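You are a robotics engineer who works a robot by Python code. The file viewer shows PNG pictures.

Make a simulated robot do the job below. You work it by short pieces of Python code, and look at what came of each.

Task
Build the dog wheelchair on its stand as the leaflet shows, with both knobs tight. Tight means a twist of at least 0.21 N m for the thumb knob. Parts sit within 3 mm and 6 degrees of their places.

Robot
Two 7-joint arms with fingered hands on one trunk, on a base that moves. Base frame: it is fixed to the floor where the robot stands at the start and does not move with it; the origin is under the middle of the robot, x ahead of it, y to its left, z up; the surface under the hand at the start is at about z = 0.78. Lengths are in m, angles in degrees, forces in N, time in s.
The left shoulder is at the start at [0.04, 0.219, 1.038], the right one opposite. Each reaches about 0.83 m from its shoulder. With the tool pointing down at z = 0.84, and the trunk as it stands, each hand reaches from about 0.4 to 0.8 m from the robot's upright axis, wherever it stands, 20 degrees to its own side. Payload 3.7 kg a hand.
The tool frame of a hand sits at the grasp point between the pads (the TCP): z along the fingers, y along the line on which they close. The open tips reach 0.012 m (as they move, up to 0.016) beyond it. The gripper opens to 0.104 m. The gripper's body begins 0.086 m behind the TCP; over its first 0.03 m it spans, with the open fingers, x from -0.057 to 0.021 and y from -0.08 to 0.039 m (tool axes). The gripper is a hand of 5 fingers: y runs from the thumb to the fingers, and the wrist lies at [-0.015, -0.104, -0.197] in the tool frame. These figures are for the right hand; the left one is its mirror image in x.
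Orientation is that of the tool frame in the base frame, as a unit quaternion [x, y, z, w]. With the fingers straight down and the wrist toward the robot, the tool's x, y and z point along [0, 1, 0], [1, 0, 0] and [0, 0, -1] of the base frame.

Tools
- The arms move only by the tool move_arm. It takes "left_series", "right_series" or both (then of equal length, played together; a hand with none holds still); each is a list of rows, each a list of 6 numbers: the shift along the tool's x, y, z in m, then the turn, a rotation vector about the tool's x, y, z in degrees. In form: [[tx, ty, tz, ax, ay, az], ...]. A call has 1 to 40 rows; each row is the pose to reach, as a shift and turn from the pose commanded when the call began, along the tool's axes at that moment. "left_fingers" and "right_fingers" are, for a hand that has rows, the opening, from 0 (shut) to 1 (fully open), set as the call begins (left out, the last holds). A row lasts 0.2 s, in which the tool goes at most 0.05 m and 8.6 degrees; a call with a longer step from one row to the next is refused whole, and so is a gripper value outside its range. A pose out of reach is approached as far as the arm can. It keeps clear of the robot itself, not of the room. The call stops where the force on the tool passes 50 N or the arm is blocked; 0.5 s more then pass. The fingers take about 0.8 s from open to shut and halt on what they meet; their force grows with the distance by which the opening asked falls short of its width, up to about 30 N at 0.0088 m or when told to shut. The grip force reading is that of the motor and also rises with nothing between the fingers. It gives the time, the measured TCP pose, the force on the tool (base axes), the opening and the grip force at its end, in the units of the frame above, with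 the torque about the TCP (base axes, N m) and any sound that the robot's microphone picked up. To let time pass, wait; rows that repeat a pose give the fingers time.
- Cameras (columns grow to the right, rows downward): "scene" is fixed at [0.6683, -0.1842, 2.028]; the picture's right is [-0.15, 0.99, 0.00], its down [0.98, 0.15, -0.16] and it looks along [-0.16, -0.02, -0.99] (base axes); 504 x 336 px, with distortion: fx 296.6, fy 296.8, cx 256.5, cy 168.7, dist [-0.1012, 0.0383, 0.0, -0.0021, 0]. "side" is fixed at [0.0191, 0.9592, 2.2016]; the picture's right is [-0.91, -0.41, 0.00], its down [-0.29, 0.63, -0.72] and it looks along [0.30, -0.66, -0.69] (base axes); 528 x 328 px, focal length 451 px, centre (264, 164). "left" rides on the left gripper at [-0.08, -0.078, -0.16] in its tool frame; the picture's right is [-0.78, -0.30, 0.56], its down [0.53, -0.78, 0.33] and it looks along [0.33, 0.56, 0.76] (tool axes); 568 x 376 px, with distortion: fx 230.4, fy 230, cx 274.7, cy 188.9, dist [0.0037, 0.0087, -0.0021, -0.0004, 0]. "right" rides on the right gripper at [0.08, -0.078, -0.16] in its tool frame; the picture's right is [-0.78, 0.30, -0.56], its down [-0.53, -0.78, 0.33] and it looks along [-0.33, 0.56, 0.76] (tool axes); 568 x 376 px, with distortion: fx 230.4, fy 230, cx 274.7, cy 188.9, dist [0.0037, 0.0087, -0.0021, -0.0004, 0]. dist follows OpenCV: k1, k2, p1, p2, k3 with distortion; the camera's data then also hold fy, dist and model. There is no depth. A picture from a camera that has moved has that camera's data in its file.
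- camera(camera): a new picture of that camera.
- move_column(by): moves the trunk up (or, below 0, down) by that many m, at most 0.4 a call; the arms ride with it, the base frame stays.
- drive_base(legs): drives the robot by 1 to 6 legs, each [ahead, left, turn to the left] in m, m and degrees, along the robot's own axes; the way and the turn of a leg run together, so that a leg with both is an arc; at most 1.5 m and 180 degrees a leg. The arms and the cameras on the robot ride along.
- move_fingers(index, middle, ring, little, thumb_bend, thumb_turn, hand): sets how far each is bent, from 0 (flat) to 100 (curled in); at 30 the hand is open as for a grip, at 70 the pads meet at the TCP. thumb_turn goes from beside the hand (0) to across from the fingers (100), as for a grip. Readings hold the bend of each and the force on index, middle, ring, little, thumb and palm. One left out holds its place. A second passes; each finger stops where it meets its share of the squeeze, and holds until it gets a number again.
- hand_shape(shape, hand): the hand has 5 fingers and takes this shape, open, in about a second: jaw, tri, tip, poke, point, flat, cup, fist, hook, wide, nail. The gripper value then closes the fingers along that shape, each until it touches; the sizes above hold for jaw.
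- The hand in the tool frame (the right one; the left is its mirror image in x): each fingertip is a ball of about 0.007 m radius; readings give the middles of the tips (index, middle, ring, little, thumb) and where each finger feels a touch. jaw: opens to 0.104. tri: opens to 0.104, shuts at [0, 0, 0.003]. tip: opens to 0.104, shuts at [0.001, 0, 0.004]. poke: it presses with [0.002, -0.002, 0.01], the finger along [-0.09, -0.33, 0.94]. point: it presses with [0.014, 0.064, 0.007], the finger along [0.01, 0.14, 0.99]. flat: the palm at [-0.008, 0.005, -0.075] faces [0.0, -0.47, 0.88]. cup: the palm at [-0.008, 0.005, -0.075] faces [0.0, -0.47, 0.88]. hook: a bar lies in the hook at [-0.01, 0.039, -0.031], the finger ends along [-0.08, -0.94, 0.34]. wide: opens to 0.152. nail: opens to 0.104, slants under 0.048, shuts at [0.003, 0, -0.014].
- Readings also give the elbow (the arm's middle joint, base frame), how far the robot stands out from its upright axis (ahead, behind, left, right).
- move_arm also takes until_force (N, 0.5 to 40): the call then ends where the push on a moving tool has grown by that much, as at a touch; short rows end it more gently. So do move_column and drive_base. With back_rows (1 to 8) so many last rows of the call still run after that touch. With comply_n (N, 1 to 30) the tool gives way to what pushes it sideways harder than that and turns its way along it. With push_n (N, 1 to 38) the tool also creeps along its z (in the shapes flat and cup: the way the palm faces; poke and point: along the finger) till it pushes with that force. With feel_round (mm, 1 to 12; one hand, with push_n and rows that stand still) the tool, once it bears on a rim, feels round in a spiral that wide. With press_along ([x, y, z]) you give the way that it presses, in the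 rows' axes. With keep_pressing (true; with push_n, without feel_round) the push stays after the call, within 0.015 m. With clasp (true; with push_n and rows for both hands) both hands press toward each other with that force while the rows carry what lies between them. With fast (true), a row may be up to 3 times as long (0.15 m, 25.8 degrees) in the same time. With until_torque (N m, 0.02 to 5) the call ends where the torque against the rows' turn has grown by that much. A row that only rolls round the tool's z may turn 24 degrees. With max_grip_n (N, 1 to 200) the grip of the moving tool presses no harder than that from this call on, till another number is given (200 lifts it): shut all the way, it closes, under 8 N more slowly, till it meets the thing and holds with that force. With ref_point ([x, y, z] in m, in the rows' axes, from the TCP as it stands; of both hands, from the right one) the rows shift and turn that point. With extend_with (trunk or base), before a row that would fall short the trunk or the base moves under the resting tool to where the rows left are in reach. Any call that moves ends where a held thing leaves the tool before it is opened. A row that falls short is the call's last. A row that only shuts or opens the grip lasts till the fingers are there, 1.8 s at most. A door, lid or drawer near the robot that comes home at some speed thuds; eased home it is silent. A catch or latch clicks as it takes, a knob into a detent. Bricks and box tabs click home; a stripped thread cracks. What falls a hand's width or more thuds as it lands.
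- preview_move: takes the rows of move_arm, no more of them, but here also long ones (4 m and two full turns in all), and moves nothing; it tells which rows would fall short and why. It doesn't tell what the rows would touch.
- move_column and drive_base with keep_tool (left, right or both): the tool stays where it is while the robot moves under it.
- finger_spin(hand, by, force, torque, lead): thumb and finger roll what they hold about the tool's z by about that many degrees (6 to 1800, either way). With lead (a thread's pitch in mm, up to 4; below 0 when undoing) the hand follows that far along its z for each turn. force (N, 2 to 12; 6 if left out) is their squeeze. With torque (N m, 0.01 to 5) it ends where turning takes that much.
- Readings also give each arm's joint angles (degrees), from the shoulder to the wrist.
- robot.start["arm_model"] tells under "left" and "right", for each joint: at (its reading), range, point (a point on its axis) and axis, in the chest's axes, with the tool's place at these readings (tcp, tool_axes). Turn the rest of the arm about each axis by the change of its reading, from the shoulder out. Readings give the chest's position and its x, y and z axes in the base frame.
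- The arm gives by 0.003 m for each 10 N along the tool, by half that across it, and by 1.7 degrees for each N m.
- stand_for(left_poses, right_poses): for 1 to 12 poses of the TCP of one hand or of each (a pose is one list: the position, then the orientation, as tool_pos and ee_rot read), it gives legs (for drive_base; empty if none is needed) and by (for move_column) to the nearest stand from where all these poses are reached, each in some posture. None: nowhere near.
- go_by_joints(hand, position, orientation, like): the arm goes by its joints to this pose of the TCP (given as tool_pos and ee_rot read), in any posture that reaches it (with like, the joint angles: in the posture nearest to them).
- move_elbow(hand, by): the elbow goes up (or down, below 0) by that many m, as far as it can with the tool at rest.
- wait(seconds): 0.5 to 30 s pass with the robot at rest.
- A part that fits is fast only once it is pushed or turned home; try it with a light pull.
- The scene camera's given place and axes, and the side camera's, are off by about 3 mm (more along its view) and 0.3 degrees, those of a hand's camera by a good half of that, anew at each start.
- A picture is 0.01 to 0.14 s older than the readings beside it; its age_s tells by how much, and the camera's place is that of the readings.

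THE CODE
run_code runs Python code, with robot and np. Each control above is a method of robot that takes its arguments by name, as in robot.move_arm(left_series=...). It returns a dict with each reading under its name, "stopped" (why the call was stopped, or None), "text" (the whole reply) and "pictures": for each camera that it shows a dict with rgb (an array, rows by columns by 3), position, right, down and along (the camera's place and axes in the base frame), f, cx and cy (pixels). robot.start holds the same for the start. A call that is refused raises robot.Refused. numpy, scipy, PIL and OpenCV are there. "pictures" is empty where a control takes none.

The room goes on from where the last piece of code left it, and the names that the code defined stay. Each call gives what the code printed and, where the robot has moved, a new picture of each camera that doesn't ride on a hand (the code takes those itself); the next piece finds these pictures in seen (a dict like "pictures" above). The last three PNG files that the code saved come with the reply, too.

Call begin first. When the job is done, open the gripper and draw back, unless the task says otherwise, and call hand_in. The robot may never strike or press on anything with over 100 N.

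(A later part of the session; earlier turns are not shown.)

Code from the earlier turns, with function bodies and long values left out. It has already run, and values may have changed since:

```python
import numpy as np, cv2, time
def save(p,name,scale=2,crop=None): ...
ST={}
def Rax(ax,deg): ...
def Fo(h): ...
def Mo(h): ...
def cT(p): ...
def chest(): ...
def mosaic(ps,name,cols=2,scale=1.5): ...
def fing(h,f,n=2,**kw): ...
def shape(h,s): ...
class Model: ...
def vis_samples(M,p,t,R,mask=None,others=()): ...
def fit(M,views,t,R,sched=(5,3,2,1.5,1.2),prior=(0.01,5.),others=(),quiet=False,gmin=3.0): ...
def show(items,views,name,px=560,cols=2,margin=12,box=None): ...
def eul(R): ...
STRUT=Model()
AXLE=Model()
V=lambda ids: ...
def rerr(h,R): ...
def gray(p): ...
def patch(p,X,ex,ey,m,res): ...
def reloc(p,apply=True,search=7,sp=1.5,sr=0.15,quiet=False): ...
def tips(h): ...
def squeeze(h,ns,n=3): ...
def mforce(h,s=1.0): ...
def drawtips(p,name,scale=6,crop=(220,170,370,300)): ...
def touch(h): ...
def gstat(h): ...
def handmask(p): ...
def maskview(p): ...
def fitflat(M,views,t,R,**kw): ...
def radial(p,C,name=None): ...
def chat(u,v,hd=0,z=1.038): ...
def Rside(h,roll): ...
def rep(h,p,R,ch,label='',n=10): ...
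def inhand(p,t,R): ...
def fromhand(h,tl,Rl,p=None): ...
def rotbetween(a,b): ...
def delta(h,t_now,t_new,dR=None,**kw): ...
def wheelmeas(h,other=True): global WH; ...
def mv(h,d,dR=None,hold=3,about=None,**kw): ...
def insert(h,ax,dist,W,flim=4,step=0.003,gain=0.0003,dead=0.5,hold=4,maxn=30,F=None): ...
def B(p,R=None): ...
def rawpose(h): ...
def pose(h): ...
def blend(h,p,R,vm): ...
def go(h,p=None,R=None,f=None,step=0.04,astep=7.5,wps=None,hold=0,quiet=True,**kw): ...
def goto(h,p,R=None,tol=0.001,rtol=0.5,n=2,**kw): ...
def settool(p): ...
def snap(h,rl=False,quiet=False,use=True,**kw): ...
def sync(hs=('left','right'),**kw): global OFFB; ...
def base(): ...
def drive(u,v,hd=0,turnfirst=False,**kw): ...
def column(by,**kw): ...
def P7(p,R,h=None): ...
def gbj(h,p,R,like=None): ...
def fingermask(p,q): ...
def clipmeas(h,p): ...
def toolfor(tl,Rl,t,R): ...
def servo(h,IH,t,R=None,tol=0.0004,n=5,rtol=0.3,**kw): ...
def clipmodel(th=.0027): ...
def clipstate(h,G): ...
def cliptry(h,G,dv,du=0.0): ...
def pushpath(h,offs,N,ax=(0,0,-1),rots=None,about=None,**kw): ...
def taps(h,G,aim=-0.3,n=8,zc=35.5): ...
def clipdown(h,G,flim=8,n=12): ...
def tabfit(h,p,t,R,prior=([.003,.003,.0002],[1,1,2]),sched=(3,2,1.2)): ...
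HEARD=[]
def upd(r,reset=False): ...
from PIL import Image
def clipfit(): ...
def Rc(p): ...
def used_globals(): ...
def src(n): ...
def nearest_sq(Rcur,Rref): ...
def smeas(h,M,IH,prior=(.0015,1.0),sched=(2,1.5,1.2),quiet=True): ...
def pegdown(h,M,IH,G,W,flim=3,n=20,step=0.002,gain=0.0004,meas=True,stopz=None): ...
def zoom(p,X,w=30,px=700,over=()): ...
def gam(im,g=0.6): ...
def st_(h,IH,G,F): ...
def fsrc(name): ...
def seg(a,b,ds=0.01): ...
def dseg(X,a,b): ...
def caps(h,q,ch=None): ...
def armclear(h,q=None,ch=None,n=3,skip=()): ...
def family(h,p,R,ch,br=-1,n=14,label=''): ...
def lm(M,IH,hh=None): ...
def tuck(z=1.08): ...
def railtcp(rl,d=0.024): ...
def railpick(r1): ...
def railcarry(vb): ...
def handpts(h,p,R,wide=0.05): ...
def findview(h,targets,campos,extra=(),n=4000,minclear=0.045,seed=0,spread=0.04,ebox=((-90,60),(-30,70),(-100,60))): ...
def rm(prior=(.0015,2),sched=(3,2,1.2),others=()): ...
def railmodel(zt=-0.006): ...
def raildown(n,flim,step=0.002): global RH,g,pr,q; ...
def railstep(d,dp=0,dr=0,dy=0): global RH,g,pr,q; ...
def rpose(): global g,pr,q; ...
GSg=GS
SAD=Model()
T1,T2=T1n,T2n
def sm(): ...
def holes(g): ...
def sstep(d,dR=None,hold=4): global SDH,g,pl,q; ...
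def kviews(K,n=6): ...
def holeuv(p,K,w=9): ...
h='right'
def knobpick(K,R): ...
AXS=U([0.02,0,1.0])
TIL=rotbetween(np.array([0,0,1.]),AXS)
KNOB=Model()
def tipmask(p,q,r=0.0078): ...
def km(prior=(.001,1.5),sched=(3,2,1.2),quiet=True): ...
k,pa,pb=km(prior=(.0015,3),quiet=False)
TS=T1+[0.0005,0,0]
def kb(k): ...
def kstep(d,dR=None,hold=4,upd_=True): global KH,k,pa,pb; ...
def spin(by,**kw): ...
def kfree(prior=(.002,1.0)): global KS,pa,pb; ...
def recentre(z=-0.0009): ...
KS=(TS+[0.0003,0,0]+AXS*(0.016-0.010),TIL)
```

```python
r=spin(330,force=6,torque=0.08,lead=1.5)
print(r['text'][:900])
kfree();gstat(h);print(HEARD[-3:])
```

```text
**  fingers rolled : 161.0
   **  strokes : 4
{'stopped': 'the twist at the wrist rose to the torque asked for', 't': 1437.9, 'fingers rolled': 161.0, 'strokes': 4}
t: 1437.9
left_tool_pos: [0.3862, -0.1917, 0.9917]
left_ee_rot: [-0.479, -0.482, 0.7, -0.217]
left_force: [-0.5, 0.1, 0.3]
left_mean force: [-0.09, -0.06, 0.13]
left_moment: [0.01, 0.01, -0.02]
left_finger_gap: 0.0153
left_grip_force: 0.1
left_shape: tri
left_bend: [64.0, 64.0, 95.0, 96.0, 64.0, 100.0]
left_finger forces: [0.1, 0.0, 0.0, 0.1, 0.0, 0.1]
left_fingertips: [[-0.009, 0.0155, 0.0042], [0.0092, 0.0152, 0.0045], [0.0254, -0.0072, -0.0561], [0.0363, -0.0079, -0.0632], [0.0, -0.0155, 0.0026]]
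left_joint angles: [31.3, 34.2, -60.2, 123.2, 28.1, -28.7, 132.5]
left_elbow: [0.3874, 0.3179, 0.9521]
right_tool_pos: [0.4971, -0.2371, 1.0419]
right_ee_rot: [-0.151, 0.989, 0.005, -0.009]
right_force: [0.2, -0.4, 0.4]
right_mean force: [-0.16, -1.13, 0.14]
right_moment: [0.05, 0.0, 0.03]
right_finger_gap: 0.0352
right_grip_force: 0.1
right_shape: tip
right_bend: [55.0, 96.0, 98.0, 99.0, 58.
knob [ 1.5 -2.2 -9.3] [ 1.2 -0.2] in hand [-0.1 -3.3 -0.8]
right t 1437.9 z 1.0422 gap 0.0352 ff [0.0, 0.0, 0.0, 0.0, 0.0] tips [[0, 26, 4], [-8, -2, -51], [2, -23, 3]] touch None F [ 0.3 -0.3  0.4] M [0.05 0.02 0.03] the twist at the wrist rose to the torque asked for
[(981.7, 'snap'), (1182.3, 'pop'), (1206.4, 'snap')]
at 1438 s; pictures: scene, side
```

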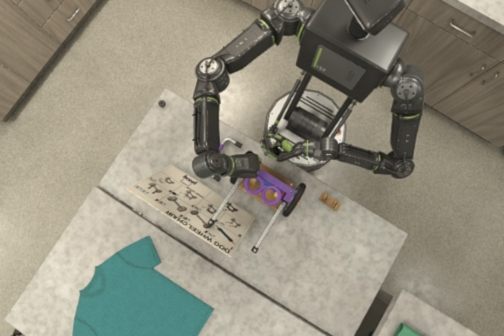

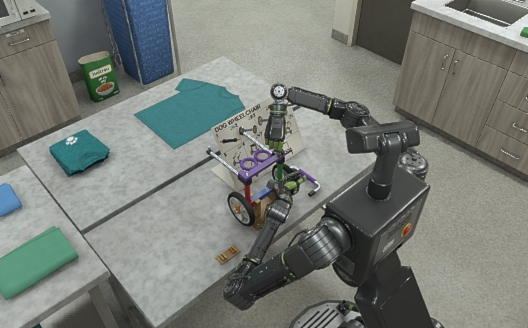

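```python
show([(KNOB,*KS)],[pa,pb],'a.png',px=700,margin=35)
mosaic([gam(zoom(pa,KS[0],70)),gam(zoom(pb,KS[0],60))],'b.png',2,1)
print(r['text'][900:])
```

```text
0, 100.0]
right_finger forces: [0.0, 0.0, 0.0, 0.0, 0.0, 0.0]
right_fingertips: [[0.0001, 0.0261, 0.0038], [-0.0078, -0.0023, -0.0508], [-0.0248, -0.005, -0.0585], [-0.0362, -0.007, -0.0649], [0.0015, -0.0234, 0.0034]]
right_joint angles: [89.1, 20.2, -74.7, 57.5, 119.6, -102.6, -85.3]
right_elbow: [0.2596, -0.3785, 1.1796]
trunk travel left (down, up): [-0.416, 0.055]
robot x, y, heading: [0.0629, 0.0398, -23.0]
stands out: [0.652, 0.331, 0.457, 0.385]
chest position: [0.0666, 0.0392, 1.1788]
chest axes: [[0.9209, -0.3898, -0.0025], [0.3898, 0.9209, -0.0001], [0.0024, -0.0009, 1.0]]
fingers rolled: 161.0
strokes: 4
stopped: the twist at the wrist rose to the torque asked for
at 1438 s; pictures: a.png, b.png
```

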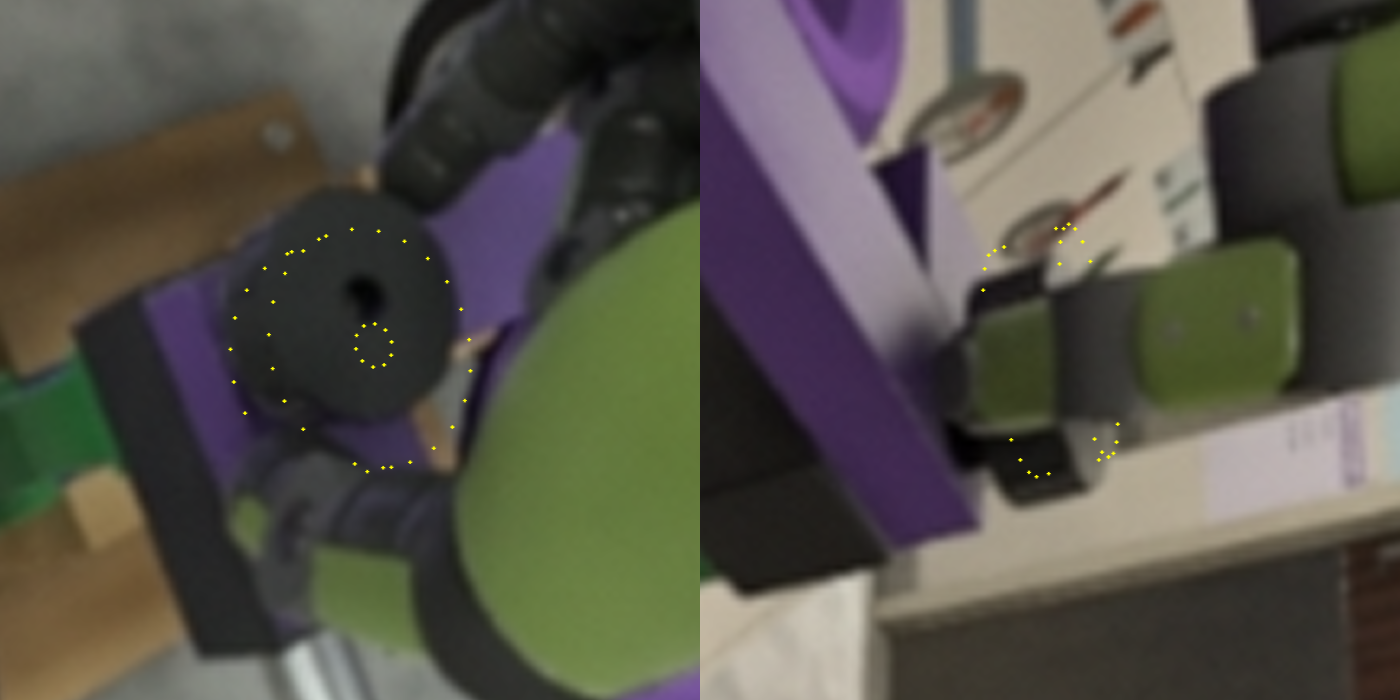

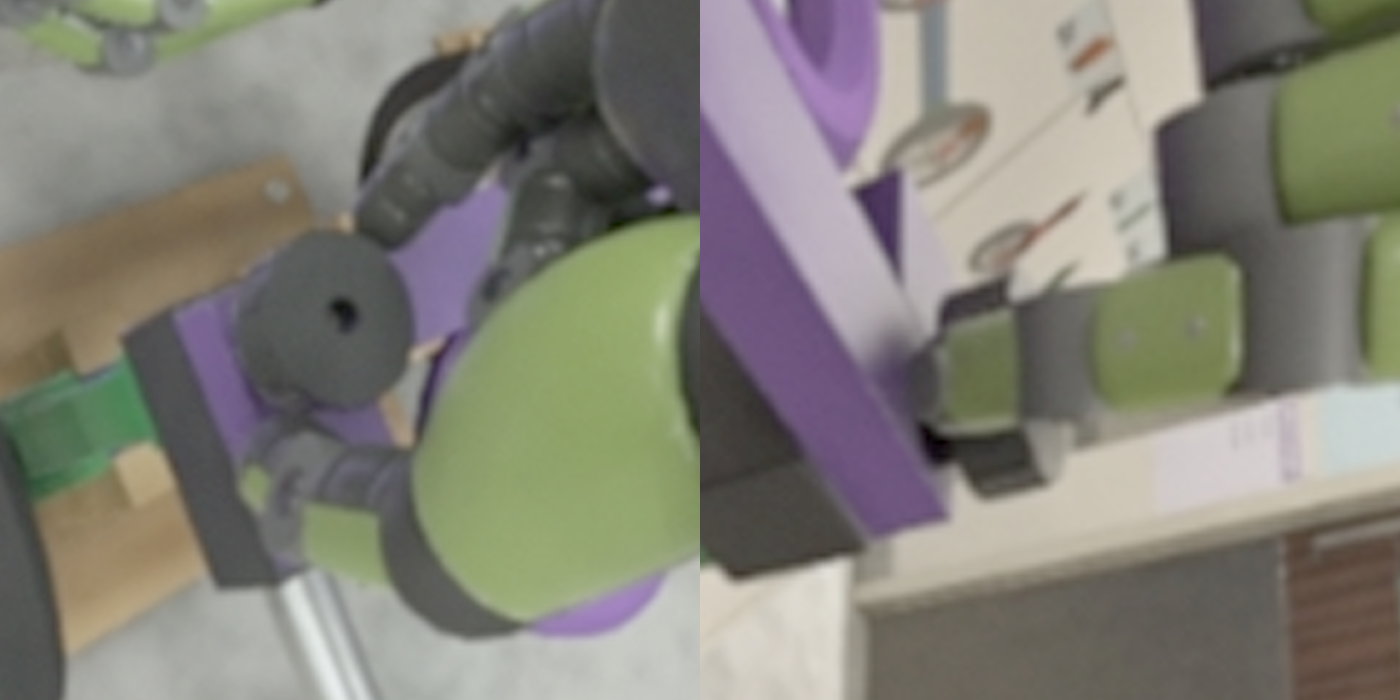

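```python
print(pose('right'),eul(pose('right')[1]))
for d in ([0,0,0],[-0.002,0.003,0],[-0.001,0.005,0]):
    k0=(TS+[0,0,0.006]+np.array(d),np.eye(3))
    kk=fit(KNOB,[pa,pb],*k0,sched=(5,3,2,1.2),prior=(.003,1.0),quiet=True)
    print(((kb(kk)-TS)*1e3).round(1),(kk[1][:2,2]*57.3).round(1),(inhand(pa,*kk)[0]*1e3).round(1))
show([(KNOB,*kk)],[pa,pb],'a.png',px=700,margin=35)
Image.fromarray(np.hstack([pa['rgb'],pb['rgb']])).resize((2*568*3//2,376*3//2)).save('b.png')
print(pa['dx'],pb['dx'])
```

```text
(array([ 0.5494, -0.0276,  1.0422]), array([[-0.7659, -0.6428, -0.0168],
       [-0.6429,  0.766 , -0.    ],
       [ 0.0129,  0.0108, -0.9999]])) [-139.99   -0.74  179.38]
[ -4.1   0.1 -10.6] [ 0.  -0.1] [2.8 2.3 0.6]
[ -4.1   0.1 -10.6] [ 0.1 -0. ] [2.8 2.3 0.6]
[-2.7  3.  -8.2] [-0.   0.4] [-0.1  3.7 -1.7]
[ 1.1139  1.4403  0.0381  0.0675 -0.0678  0.0554] [ 0.0156  1.7919 -0.1809  0.1184 -0.0308 -0.0518]
at 1438 s; pictures: a.png, b.png
```

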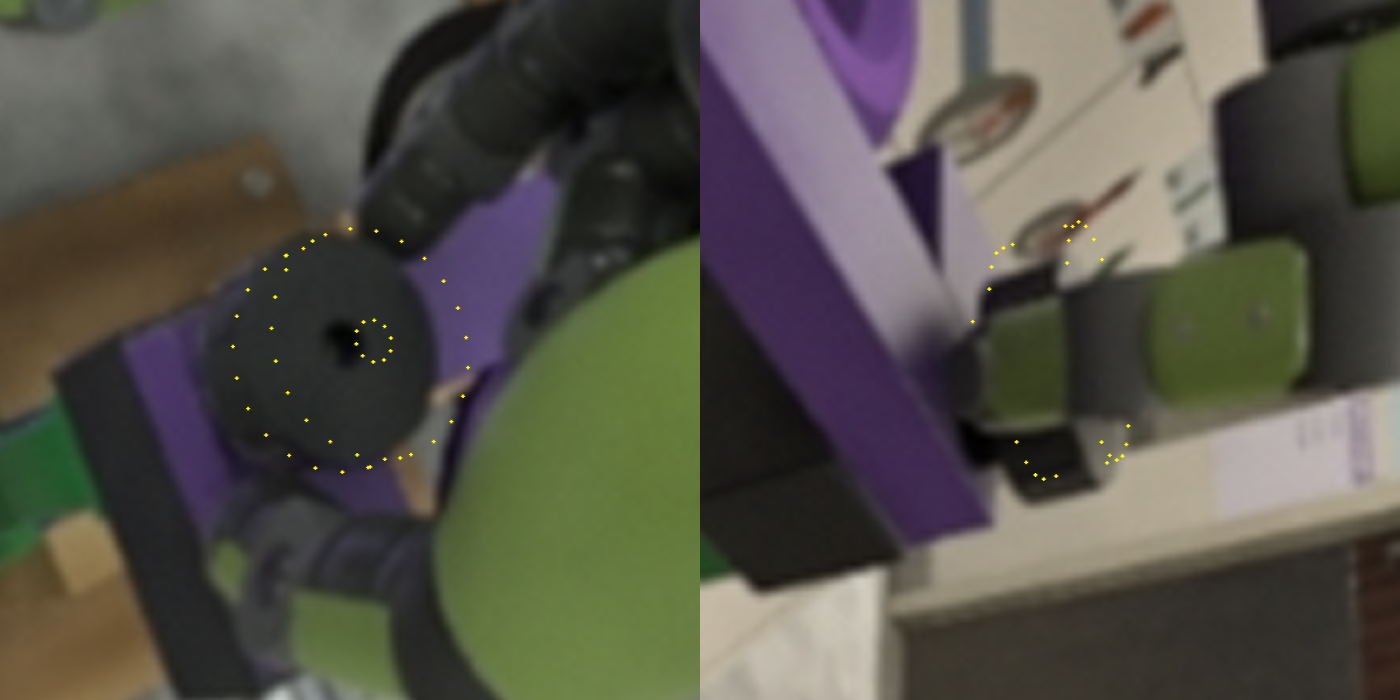

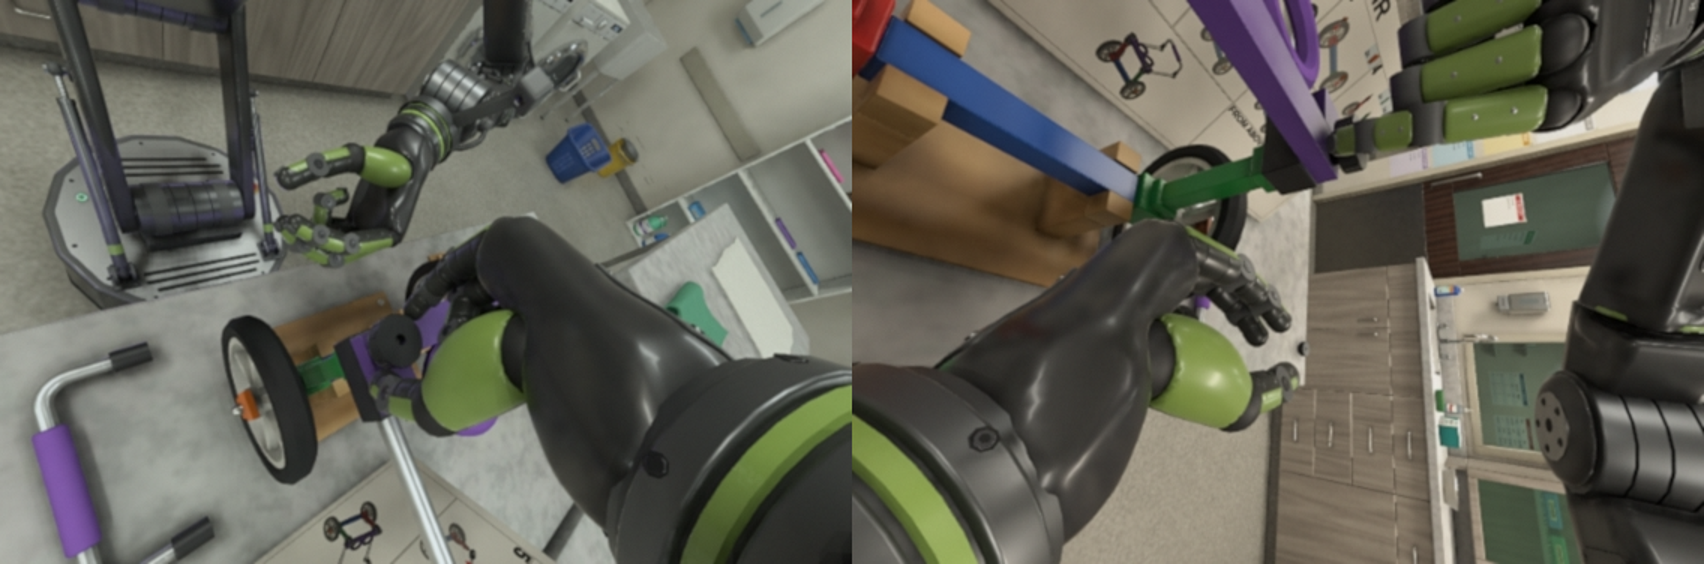

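```python
KS=fit(KNOB,[pa,pb],TS+[0,0,0.006],np.eye(3),sched=(5,3,2,1.2),prior=(.003,1.0),quiet=True)
for n_,v_ in list(globals().items()):
    if isinstance(v_,tuple) and len(v_)==2 and isinstance(v_[0],np.ndarray) and isinstance(v_[1],np.ndarray) and v_[1].shape==(3,3) and v_[0].shape==(3,):
        print(n_,v_[0].round(4),np.round(eul(v_[1]),1))
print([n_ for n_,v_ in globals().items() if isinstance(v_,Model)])
print(fsrc('fit'))
```

```text
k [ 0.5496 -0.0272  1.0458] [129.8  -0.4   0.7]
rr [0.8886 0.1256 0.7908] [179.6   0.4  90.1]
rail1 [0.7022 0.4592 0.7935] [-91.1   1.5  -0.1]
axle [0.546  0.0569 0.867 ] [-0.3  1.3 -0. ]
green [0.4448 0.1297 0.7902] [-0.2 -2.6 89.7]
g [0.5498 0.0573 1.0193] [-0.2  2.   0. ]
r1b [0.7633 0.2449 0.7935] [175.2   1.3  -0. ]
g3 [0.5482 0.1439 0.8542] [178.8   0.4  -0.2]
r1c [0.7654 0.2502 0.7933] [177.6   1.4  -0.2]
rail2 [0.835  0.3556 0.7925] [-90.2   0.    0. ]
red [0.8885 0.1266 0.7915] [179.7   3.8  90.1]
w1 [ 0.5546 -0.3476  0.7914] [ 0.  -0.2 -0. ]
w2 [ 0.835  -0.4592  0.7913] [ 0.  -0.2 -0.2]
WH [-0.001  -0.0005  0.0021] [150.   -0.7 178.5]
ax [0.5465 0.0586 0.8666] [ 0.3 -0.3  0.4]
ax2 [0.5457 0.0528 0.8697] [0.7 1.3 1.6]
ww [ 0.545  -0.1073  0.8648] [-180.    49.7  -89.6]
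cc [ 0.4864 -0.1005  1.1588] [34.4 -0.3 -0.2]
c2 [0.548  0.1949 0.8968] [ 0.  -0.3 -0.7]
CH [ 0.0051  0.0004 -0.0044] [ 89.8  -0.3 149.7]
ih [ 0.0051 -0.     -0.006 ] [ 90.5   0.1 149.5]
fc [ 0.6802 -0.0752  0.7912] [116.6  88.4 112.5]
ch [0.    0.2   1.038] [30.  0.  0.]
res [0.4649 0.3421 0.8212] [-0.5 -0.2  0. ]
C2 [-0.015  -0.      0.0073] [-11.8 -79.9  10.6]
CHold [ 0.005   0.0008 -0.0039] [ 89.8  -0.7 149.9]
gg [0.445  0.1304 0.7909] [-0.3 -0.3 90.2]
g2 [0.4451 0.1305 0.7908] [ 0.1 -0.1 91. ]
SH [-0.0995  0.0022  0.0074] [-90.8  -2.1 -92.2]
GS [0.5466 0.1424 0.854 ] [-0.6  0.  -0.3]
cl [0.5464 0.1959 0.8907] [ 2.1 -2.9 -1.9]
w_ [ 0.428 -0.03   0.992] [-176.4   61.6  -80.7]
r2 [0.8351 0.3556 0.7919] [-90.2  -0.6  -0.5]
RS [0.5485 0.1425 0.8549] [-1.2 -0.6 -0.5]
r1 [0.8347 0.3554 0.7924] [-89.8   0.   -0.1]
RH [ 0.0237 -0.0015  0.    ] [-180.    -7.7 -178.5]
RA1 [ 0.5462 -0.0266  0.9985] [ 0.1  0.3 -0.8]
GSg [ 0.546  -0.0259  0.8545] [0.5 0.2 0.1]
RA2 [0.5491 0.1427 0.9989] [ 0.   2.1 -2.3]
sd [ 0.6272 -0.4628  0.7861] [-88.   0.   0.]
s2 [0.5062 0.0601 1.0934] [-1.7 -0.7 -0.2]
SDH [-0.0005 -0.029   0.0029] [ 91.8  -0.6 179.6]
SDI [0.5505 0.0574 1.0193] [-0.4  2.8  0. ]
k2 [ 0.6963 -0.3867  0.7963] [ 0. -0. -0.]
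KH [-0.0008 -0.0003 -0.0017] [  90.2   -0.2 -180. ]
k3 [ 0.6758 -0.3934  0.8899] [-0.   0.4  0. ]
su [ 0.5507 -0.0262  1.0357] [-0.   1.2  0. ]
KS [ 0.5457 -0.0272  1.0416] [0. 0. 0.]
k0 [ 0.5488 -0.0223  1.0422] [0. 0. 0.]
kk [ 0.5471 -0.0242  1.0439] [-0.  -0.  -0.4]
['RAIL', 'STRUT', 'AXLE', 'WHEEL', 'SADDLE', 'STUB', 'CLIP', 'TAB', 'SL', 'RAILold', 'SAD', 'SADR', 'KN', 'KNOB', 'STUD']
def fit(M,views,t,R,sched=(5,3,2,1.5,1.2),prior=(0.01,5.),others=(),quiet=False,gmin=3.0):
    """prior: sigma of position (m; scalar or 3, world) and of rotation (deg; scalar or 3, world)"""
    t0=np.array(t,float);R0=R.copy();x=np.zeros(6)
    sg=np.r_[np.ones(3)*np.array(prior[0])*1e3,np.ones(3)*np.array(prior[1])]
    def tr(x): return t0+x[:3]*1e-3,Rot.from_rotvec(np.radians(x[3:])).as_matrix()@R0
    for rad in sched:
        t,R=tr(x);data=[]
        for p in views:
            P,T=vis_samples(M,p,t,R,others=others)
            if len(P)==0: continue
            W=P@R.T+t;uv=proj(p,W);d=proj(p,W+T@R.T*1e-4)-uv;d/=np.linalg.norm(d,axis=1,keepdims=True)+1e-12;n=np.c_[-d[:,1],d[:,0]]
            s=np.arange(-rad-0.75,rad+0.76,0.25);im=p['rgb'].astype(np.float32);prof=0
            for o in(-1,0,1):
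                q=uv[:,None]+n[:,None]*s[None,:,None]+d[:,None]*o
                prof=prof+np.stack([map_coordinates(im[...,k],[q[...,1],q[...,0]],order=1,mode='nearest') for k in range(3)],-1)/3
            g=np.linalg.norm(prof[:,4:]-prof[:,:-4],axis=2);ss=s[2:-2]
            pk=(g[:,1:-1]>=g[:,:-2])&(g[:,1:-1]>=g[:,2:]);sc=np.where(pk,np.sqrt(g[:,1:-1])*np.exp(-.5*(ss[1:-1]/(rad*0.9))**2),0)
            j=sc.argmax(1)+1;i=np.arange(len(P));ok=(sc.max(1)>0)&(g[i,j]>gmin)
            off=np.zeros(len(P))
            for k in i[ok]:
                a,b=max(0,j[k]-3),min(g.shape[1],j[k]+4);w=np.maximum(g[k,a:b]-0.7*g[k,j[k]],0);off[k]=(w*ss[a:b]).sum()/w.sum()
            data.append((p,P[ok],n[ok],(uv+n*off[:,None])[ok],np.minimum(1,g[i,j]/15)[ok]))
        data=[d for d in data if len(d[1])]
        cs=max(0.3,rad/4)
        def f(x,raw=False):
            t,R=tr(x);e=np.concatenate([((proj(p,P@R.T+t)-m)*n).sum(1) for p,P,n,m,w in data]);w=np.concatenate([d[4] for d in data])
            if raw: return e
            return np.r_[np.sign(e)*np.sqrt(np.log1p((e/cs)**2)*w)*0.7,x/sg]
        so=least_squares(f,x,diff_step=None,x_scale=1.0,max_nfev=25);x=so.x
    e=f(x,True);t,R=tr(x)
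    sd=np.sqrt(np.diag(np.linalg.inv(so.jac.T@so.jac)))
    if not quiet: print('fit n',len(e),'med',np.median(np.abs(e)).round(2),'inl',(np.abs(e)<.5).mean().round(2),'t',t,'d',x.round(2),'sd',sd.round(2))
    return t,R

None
at 1438 s; pictures: none, as the robot has not moved
```

```python
sdn=fit(SAD,[pa,pb],np.array([0.5462,0.0574,1.0193]),np.eye(3),sched=(4,3,2,1.2),prior=(.003,1.5))
axn=fit(AXLE,[pb],np.array([0.546,0.058,0.867]),np.eye(3),sched=(4,3,2,1.2),prior=([.002,.001,.002],1.5))
gsn=fit(STRUT,[pa,pb],*GSg,sched=(4,3,2,1.2),prior=(.002,1.5))
for x in(sdn,axn,gsn): print(x[0].round(4),np.round(eul(x[1]),1))
show([(SAD,*sdn),(AXLE,*axn),(STRUT,*gsn),(KNOB,*KS)],[pa,pb],'a.png',px=800,box=([0.546,0.0,0.96],0.3))
```

```text
fit n 201 med 0.37 inl 0.59 t [0.5444 0.0575 1.0201] d [-1.83  0.14  0.83  1.    0.13  1.21] sd [0.19 0.15 0.11 0.11 0.19 0.16]
fit n 61 med 0.38 inl 0.69 t [0.5469 0.0571 0.8658] d [ 0.86 -0.9  -1.18  0.27 -0.3   0.01] sd [0.53 0.24 0.77 0.48 0.72 0.29]
fit n 263 med 0.38 inl 0.6 t [ 0.5476 -0.0271  0.8557] d [ 1.63 -1.15  1.24 -0.98 -2.41 -2.24] sd [0.2  0.25 0.15 0.13 0.1  0.46]
[0.5444 0.0575 1.0201] [1.2 0.1 1. ]
[0.5469 0.0571 0.8658] [ 0.  -0.3  0.3]
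[ 0.5476 -0.0271  0.8557] [-1.7 -2.2 -0.8]
at 1438 s; pictures: a.png
```

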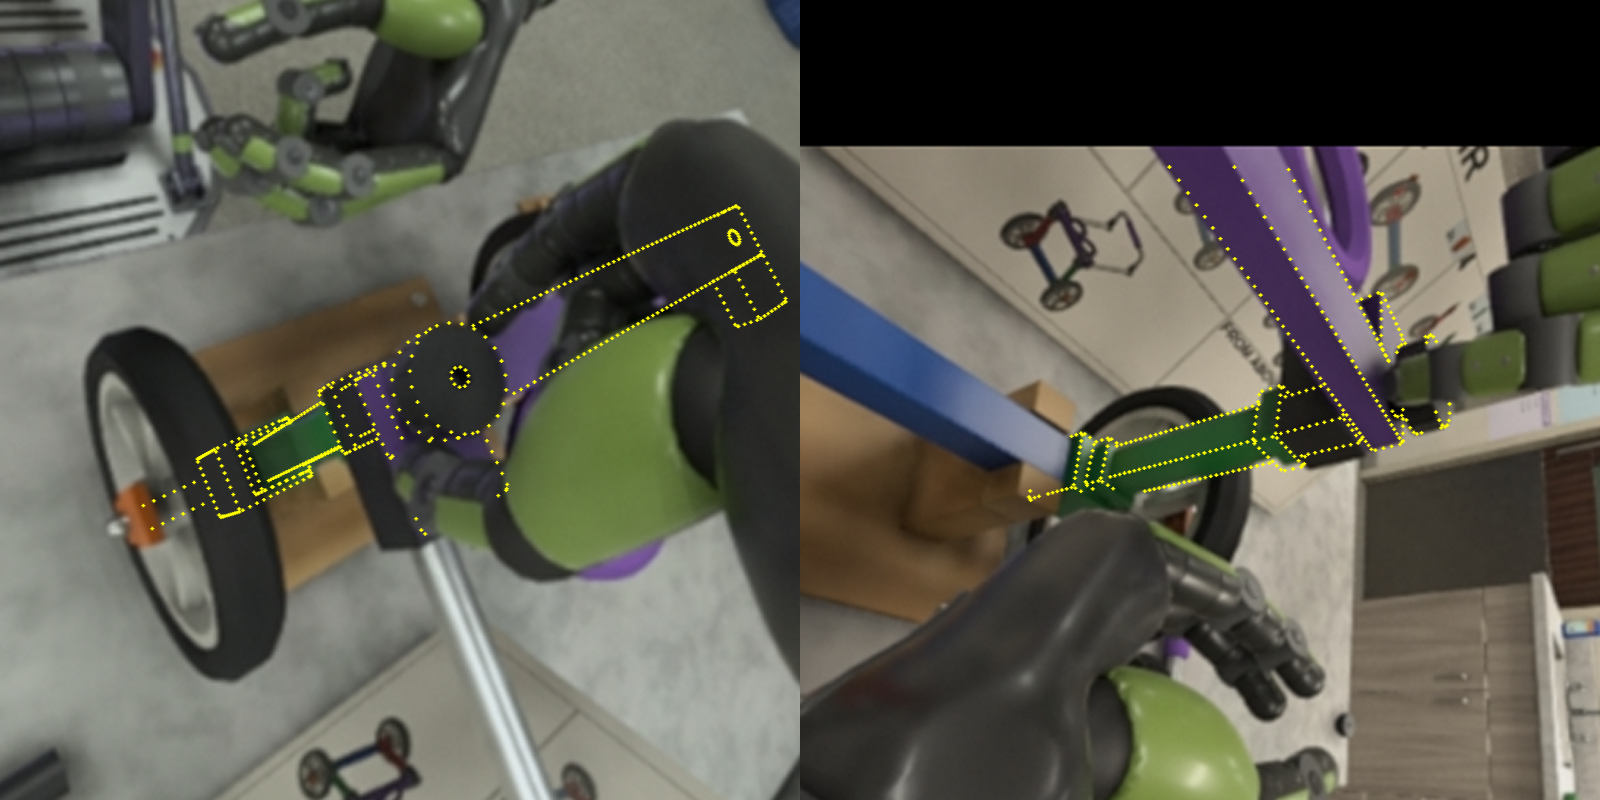

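```python
recentre(-0.0006);recentre(-0.0006)
def mft(h,n=4):
    Fs=[];Ms=[]
    for i in range(n):
        r=upd(robot.move_arm(**{h+'_series':[[0]*6]}));Fs.append(Fo(h));Ms.append(Mo(h))
    return np.mean(Fs,0),np.mean(Ms,0)
F0,M0=mft(h,6);print(F0.round(2),M0.round(3))
gstat(h)
```

```text
knob [ -4.1   0.  -10.6] [ 0.1 -0. ] in hand [2.9 2.3 0.5]
knob [ -4.3  -0.1 -10.4] [0.1 0.2] in hand [ 0.4 -0.5 -1.3]
knob [ -4.3  -0.1 -10.4] [0.  0.2] in hand [ 0.4 -0.6 -1.2]
knob [ -4.   -0.1 -10.5] [-0.1  0.2] in hand [ 0.5  0.1 -0.1]
[-0.28  0.12  0.22] [ 0.005  0.022 -0.017]
right t 1441.1 z 1.0414 gap 0.0352 ff [0.1, 0.0, 0.0, 0.0, 0.0] tips [[0, 25, 3], [-9, -4, -47], [0, -25, 3]] touch None F [-0.7 -0.6  0.7] M [-0.02  0.04 -0.04]
at 1441 s; pictures: scene, side
```

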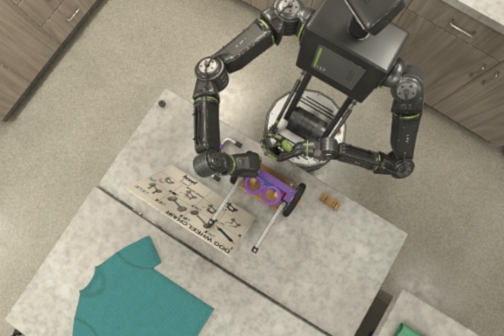

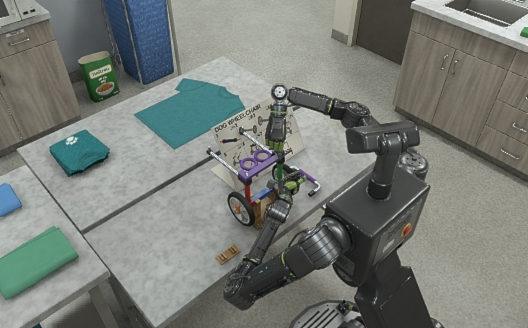

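```python
def mft(h,n=4,sd=False):
    Fs=[];Ms=[]
    for i in range(n):
        r=upd(robot.move_arm(**{h+'_series':[[0]*6]}));Fs.append(Fo(h));Ms.append(Mo(h))
    if sd: print('sd',np.std(Fs,0).round(2),np.std(Ms,0).round(3))
    return np.mean(Fs,0),np.mean(Ms,0)
F0,M0=mft(h,14,True);print(F0.round(2),M0.round(3))
for N in(3,7,12):
    squeeze(h,[N],3);F,M=mft(h,5);print('   ',(F-F0).round(2),(M-M0).round(3))
kfree();print(HEARD[-2:])
```

```text
sd [0.45 0.73 0.53] [0.02  0.012 0.016]
[-0.21 -0.22 -0.38] [-0.01  -0.009  0.001]
right t 1446.7 z 1.0414 gap 0.0276 ff [2.3, 0.1, 0.0, 0.0, 3.0] tips [[1, 20, 4], [-8, -4, -53], [1, -21, 3]] touch [[0.0, 14.7, 2.7], [0.5, -14.0, 3.2]] F [-0.5  0.4  0.4] M [-0.    0.01  0.03] 
    [0.69 0.11 0.62] [ 0.003  0.004 -0.015]
right t 1449.0 z 1.0414 gap 0.0251 ff [5.3, 0.0, 0.1, 0.0, 6.4] tips [[1, 20, 4], [-8, -3, -56], [0, -20, 3]] touch [[-0.3, 14.9, 2.7], [-0.1, -13.7, 3.0]] F [ 0.5 -1.3  0.2] M [0.03 0.   0.04] 
    [ 1.17 -0.36  0.2 ] [-0.006  0.004  0.019]
right t 1451.2 z 1.0414 gap 0.0238 ff [10.6, 0.0, 0.1, 0.0, 11.3] tips [[0, 20, 4], [-7, -4, -59], [0, -20, 3]] touch [[0.6, 16.2, 3.7], [-0.4, -14.2, 3.1]] F [ 1.  -0.3  0.4] M [-0.03  0.01  0.01] 
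    [ 0.67 -0.15  0.14] [ 0.006  0.001 -0.017]
knob [ -4.4  -0.2 -10.5] [-0.4  0.3] in hand [ 0.6  0.2 -0.1]
[(1182.3, 'pop'), (1206.4, 'snap')]
at 1453 s; pictures: scene, side
```

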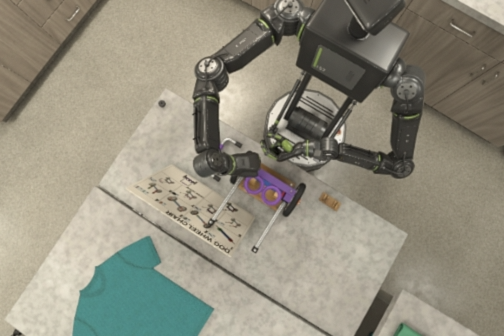

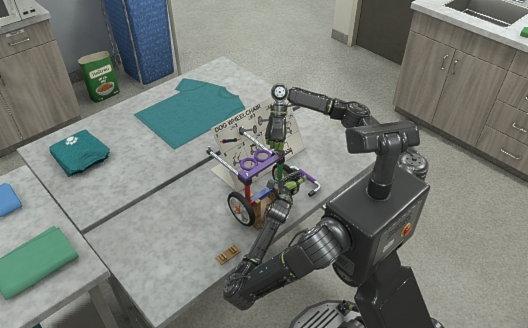

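```python
ANG=0
def tstep(a,n=5,d=(0,0,0)):
    global ANG
    mv(h,d,Rax([0,0,1],-a),hold=1,about=KS[0],astep=2.5);ANG+=a
    F,M=mft(h,n);F=F-F0;M=M-M0
    r_=pose(h)[0]-KS[0];Mz=M[2]+np.cross(r_,F)[2]
    print('ang',ANG,'F',F.round(1),'M',M.round(3),'Mz',Mz.round(3),'ff',ST[h+'_finger forces'][0],ST[h+'_finger forces'][4],'gap',ST[h+'_finger_gap'],[x for x in touch(h) or [] if x],HEARD[-1])
    return F,Mz
nh=len(HEARD)
for i in range(6):
    F,Mz=tstep(5)
    if Mz>0.18 or np.linalg.norm(F[:2])>2.5 or len(HEARD)>nh: break
kfree()
```

```text
ang 5 F [ 1.8 -0.1  0.2] M [ 0.014 -0.002  0.071] Mz 0.07 ff 11.1 12.3 gap 0.0234 [[0.1, 14.9, 4.4], [-0.6, -14.2, 3.1]] (1206.4, 'snap')
ang 10 F [ 1.5 -1.6  0.4] M [0.032 0.018 0.153] Mz 0.152 ff 10.8 12.9 gap 0.0218 [[0.2, 14.0, 4.0], [-0.1, -15.1, 2.8]] (1206.4, 'snap')
ang 15 F [ 2.1 -0.2  0.1] M [0.023 0.008 0.157] Mz 0.155 ff 11.1 12.5 gap 0.0216 [[-0.1, 14.0, 4.7], [0.9, -15.2, 2.6]] (1206.4, 'snap')
ang 20 F [ 1.8 -0.5  0.7] M [0.018 0.014 0.165] Mz 0.163 ff 11.1 12.9 gap 0.0217 [[0.1, 13.2, 3.9], [1.3, -14.7, 2.9]] (1206.4, 'snap')
ang 25 F [ 1.3 -0.9  0.5] M [0.012 0.012 0.183] Mz 0.181 ff 11.8 13.5 gap 0.0217 [[-0.5, 15.2, 3.8], [0.2, -14.9, 2.9]] (1206.4, 'snap')
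knob [ -4.2   0.3 -10.8] [0.  0.1] in hand [0.4 0.2 0.9]
at 1465 s; pictures: scene, side
```

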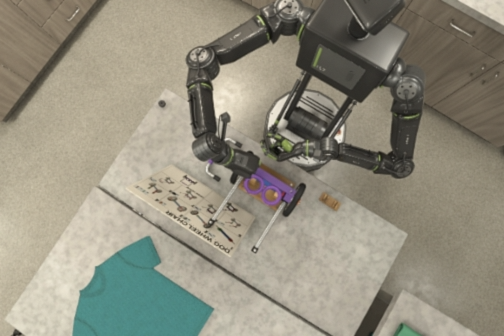

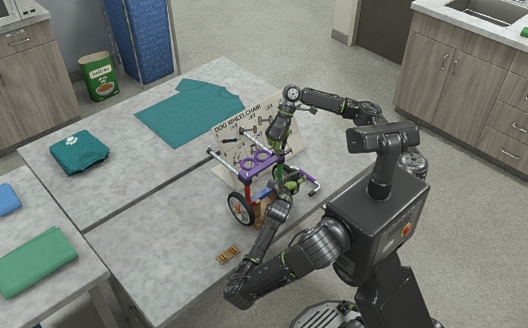

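```python
for i in range(8):
    F,Mz=tstep(5)
    if Mz>0.255 or np.linalg.norm(F[:2])>2.8 or len(HEARD)>nh: break
kfree();print(ST['right_joint angles'],armclear(h))
mosaic([gam(zoom(pa,KS[0],70)),gam(zoom(pb,KS[0],60))],'a.png',2,1)
```

```text
ang 30 F [ 1.1 -0.3 -0. ] M [ 0.016 -0.006  0.191] Mz 0.191 ff 11.8 13.1 gap 0.0218 [[-0.9, 14.3, 3.8], [-0.3, -15.3, 2.1]] (1206.4, 'snap')
ang 35 F [ 1.7 -0.9  0.7] M [0.007 0.003 0.205] Mz 0.205 ff 11.8 13.4 gap 0.0219 [[-0.7, 14.6, 3.9], [1.4, -15.0, 3.3]] (1206.4, 'snap')
ang 40 F [ 1.3 -0.5  0.3] M [0.006 0.027 0.197] Mz 0.197 ff 11.7 12.6 gap 0.0219 [[-1.5, 15.2, 3.4], [0.8, -15.2, 2.7]] (1206.4, 'snap')
ang 45 F [ 2.1 -1.7  0.7] M [ 0.018 -0.005  0.111] Mz 0.112 ff 9.7 13.0 gap 0.023 [[1.5, 14.2, 4.1], [1.7, -15.3, 4.0]] (1206.4, 'snap')
ang 50 F [ 1.9 -1.1 -0.6] M [0.017 0.007 0.133] Mz 0.134 ff 9.7 13.3 gap 0.0225 [[0.5, 13.8, 3.7], [0.7, -13.3, 2.0]] (1206.4, 'snap')
ang 55 F [ 2.1 -2.1  0.4] M [0.03  0.011 0.179] Mz 0.181 ff 9.9 14.0 gap 0.0225 [[-0.5, 13.9, 3.9], [0.9, -14.1, 2.9]] (1206.4, 'snap')
knob [ -4.6  -1.  -10.8] [-0.5  1.1] in hand [-0.5 -0.   1.5]
[88.9, 39.6, -77.3, 91.3, 105.5, -67.7, -25.6] [(105, 'hand', 'green'), (119, 'hand', 'saddle'), (119, 'wrist', 'green')]
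at 1480 s; pictures: scene, side, a.png
```

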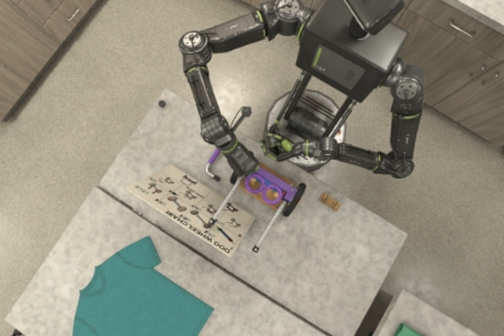

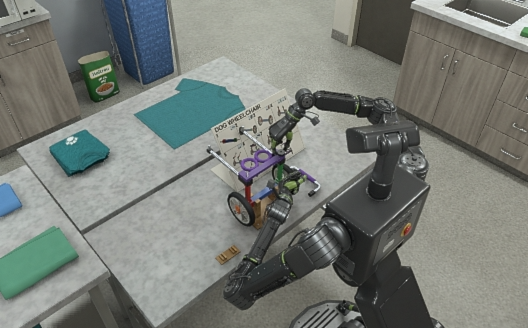

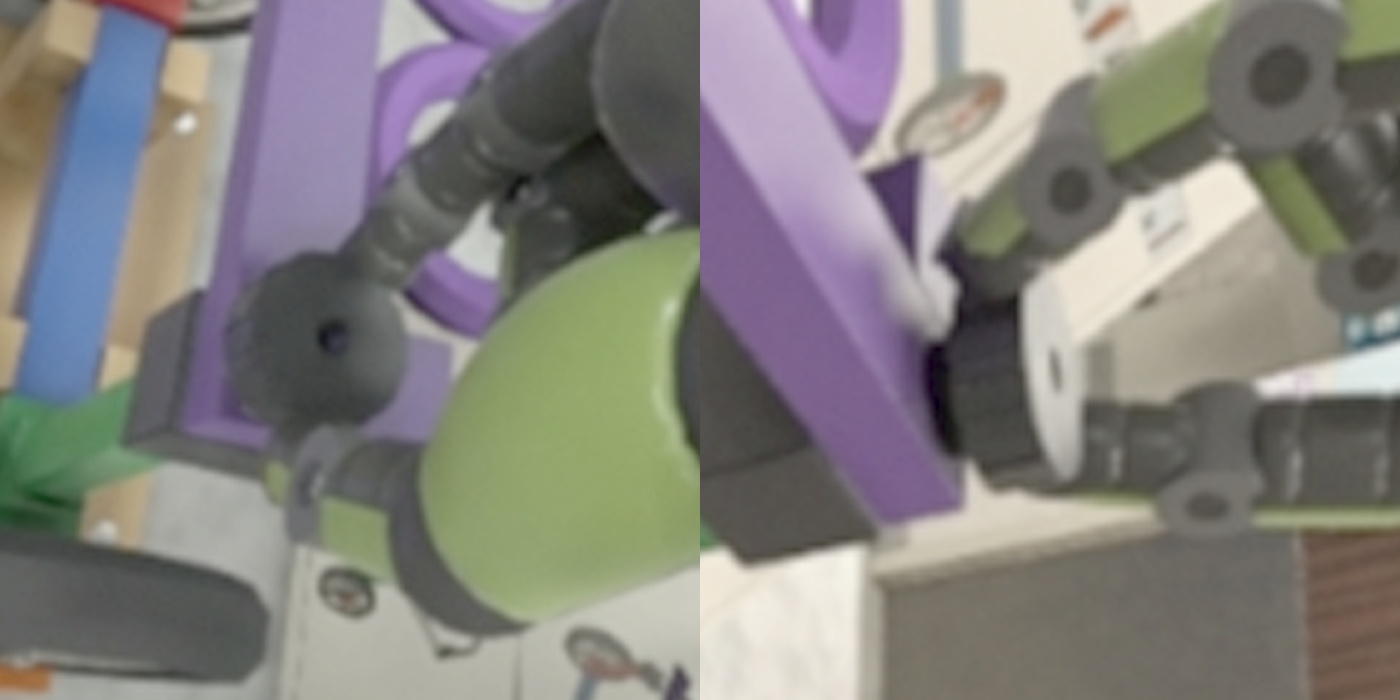

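```python
mv(h,[0,0,0],Rax([0,0,1],5),hold=1,about=KS[0],astep=2.5);ANG-=5
fing(h,0.36,3)
recentre(-0.0015);recentre(-0.0015)
F0,M0=mft(h,10,True);print(F0.round(2),M0.round(3))
for N in(3,8,15,22):
    squeeze(h,[N],3);F,M=mft(h,4);print('   ',(F-F0).round(2),(M-M0).round(3))
kfree();print(HEARD[-2:])
```

```text
knob [ -6.3  -1.4 -10. ] [-0.1  1.2] in hand [ 0.8 -0.6  0.7]
knob [ -5.9  -2.1 -10. ] [-0.4  1.5] in hand [-0.1 -1.5 -0.2]
knob [ -6.1  -1.9 -10. ] [-0.3  1.6] in hand [ 0.1 -1.4 -0.2]
knob [ -6.   -1.9 -10. ] [-0.1  1.6] in hand [-0.4 -1.9 -1.3]
sd [0.4  0.47 0.38] [0.015 0.027 0.022]
[-0.17  0.04 -0.23] [ 0.006  0.007 -0.002]
right t 1488.3 z 1.0405 gap 0.0217 ff [4.8, 0.1, 0.1, 0.0, 3.0] tips [[0, 20, 4], [-9, -3, -52], [0, -21, 3]] touch [[-2.3, 13.6, 3.5], [-0.9, -13.1, 2.4]] F [-1.   1.5  0.7] M [0.01 0.   0.02] 
    [0.55 1.85 0.13] [0.016 0.013 0.002]
right t 1490.3 z 1.0405 gap 0.0205 ff [9.1, 0.0, 0.0, 0.1, 7.4] tips [[0, 18, 4], [-9, -3, -58], [0, -19, 3]] touch [[-1.6, 14.9, 3.7], [-1.0, -13.5, 3.5]] F [-0.3  1.9 -0.1] M [0.03 0.   0.02] 
    [-0.38  1.47 -0.17] [ 0.025 -0.021  0.032]
right t 1492.2 z 1.0405 gap 0.0198 ff [15.4, 0.0, 0.0, 0.0, 13.6] tips [[0, 18, 4], [-9, -3, -58], [-1, -18, 2]] touch [[-0.6, 14.6, 4.6], [-1.1, -12.8, 3.0]] F [-0.4  2.3  0.3] M [0.05 0.02 0.07] 
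    [-0.8   2.35  0.03] [ 0.015 -0.006  0.027]
right t 1494.2 z 1.0405 gap 0.0185 ff [20.1, 0.0, 0.0, 0.0, 16.5] tips [[0, 17, 5], [-9, -3, -59], [2, -17, 3]] touch [[-1.1, 13.5, 3.6], [-1.5, -12.7, 2.5]] F [-3.7  2.2  0.4] M [0.   0.   0.01] 
    [-5.98  3.6  -0.07] [ 0.016 -0.008 -0.02 ]
knob [-6.6 -1.3 -9.8] [-0.   1.5] in hand [-2.3 -2.6 -2.1]
[(1182.3, 'pop'), (1206.4, 'snap')]
at 1496 s; pictures: scene, side
```

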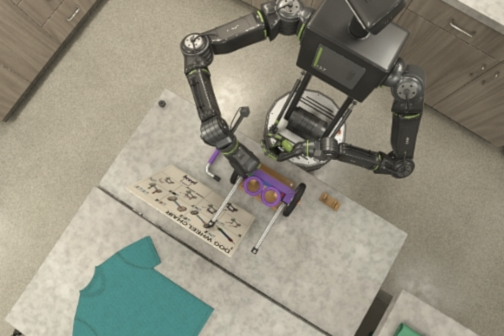

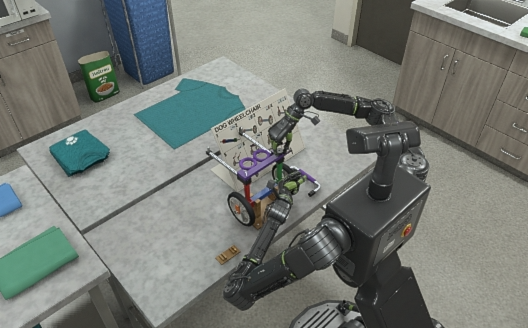

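```python
fing(h,0,2,max_grip_n=10);gstat(h)
fing(h,0.38,4);gstat(h)
kfree();print(HEARD[-2:])
sdn=fit(SAD,[pa,pb],*sdn,sched=(4,3,2,1.2),prior=(.003,1.5))
axn=fit(AXLE,[pa,pb],np.array([0.546,0.058,0.867]),np.eye(3),sched=(4,3,2,1.2),prior=([.002,.001,.002],1.5))
gsn=fit(STRUT,[pa,pb],*GSg,sched=(4,3,2,1.2),prior=(.002,1.5))
for x in(sdn,axn,gsn): print(x[0].round(4),np.round(eul(x[1]),1))
show([(SAD,*sdn),(AXLE,*axn),(STRUT,*gsn),(KNOB,*KS)],[pa,pb],'a.png',px=800,box=([0.546,0.0,0.96],0.3))
show([(KNOB,*KS)],[pa,pb],'b.png',px=700,margin=35)
```

```text
right t 1496.4 z 1.0405 gap 0.0176 ff [9.2, 0.1, 0.0, 0.0, 10.9] tips [[2, 13, 3], [-9, -3, -59], [1, -16, 2]] touch [[-1.4, 10.2, 4.1], [-1.8, -10.6, 2.8]] F [-10.    2.9   0.1] M [0.02 0.02 0.  ] 
right t 1498.5 z 1.0404 gap 0.042 ff [0.0, 0.0, 0.0, 0.0, 0.0] tips [[0, 27, 4], [-8, -4, -47], [0, -28, 3]] touch None F [-0.  -0.4 -0.1] M [ 0.   -0.01 -0.03] 
knob [-5.9 -1.8 -9.9] [0.1 1.3] in hand [-3.6 -2.3 -1.8]
[(1182.3, 'pop'), (1206.4, 'snap')]
fit n 284 med 0.43 inl 0.55 t [0.5431 0.0576 1.0224] d [-1.25  0.01  2.32  1.59  1.06  0.83] sd [0.12 0.14 0.1  0.09 0.26 0.1 ]
fit n 219 med 0.35 inl 0.62 t [0.5454 0.0573 0.8665] d [-0.62 -0.68 -0.53  0.53  1.21  0.04] sd [0.14 0.06 0.2  0.15 0.46 0.08]
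fit n 326 med 0.45 inl 0.55 t [ 0.5463 -0.026   0.854 ] d [ 0.35 -0.12 -0.43  0.51  0.47  0.78] sd [0.17 0.16 0.15 0.09 0.1  0.45]
[0.5431 0.0576 1.0224] [2.1 1.1 2.6]
[0.5454 0.0573 0.8665] [0.  1.2 0.5]
[ 0.5463 -0.026   0.854 ] [1.3 0.7 0.6]
at 1499 s; pictures: scene, side, a.png, b.png
```

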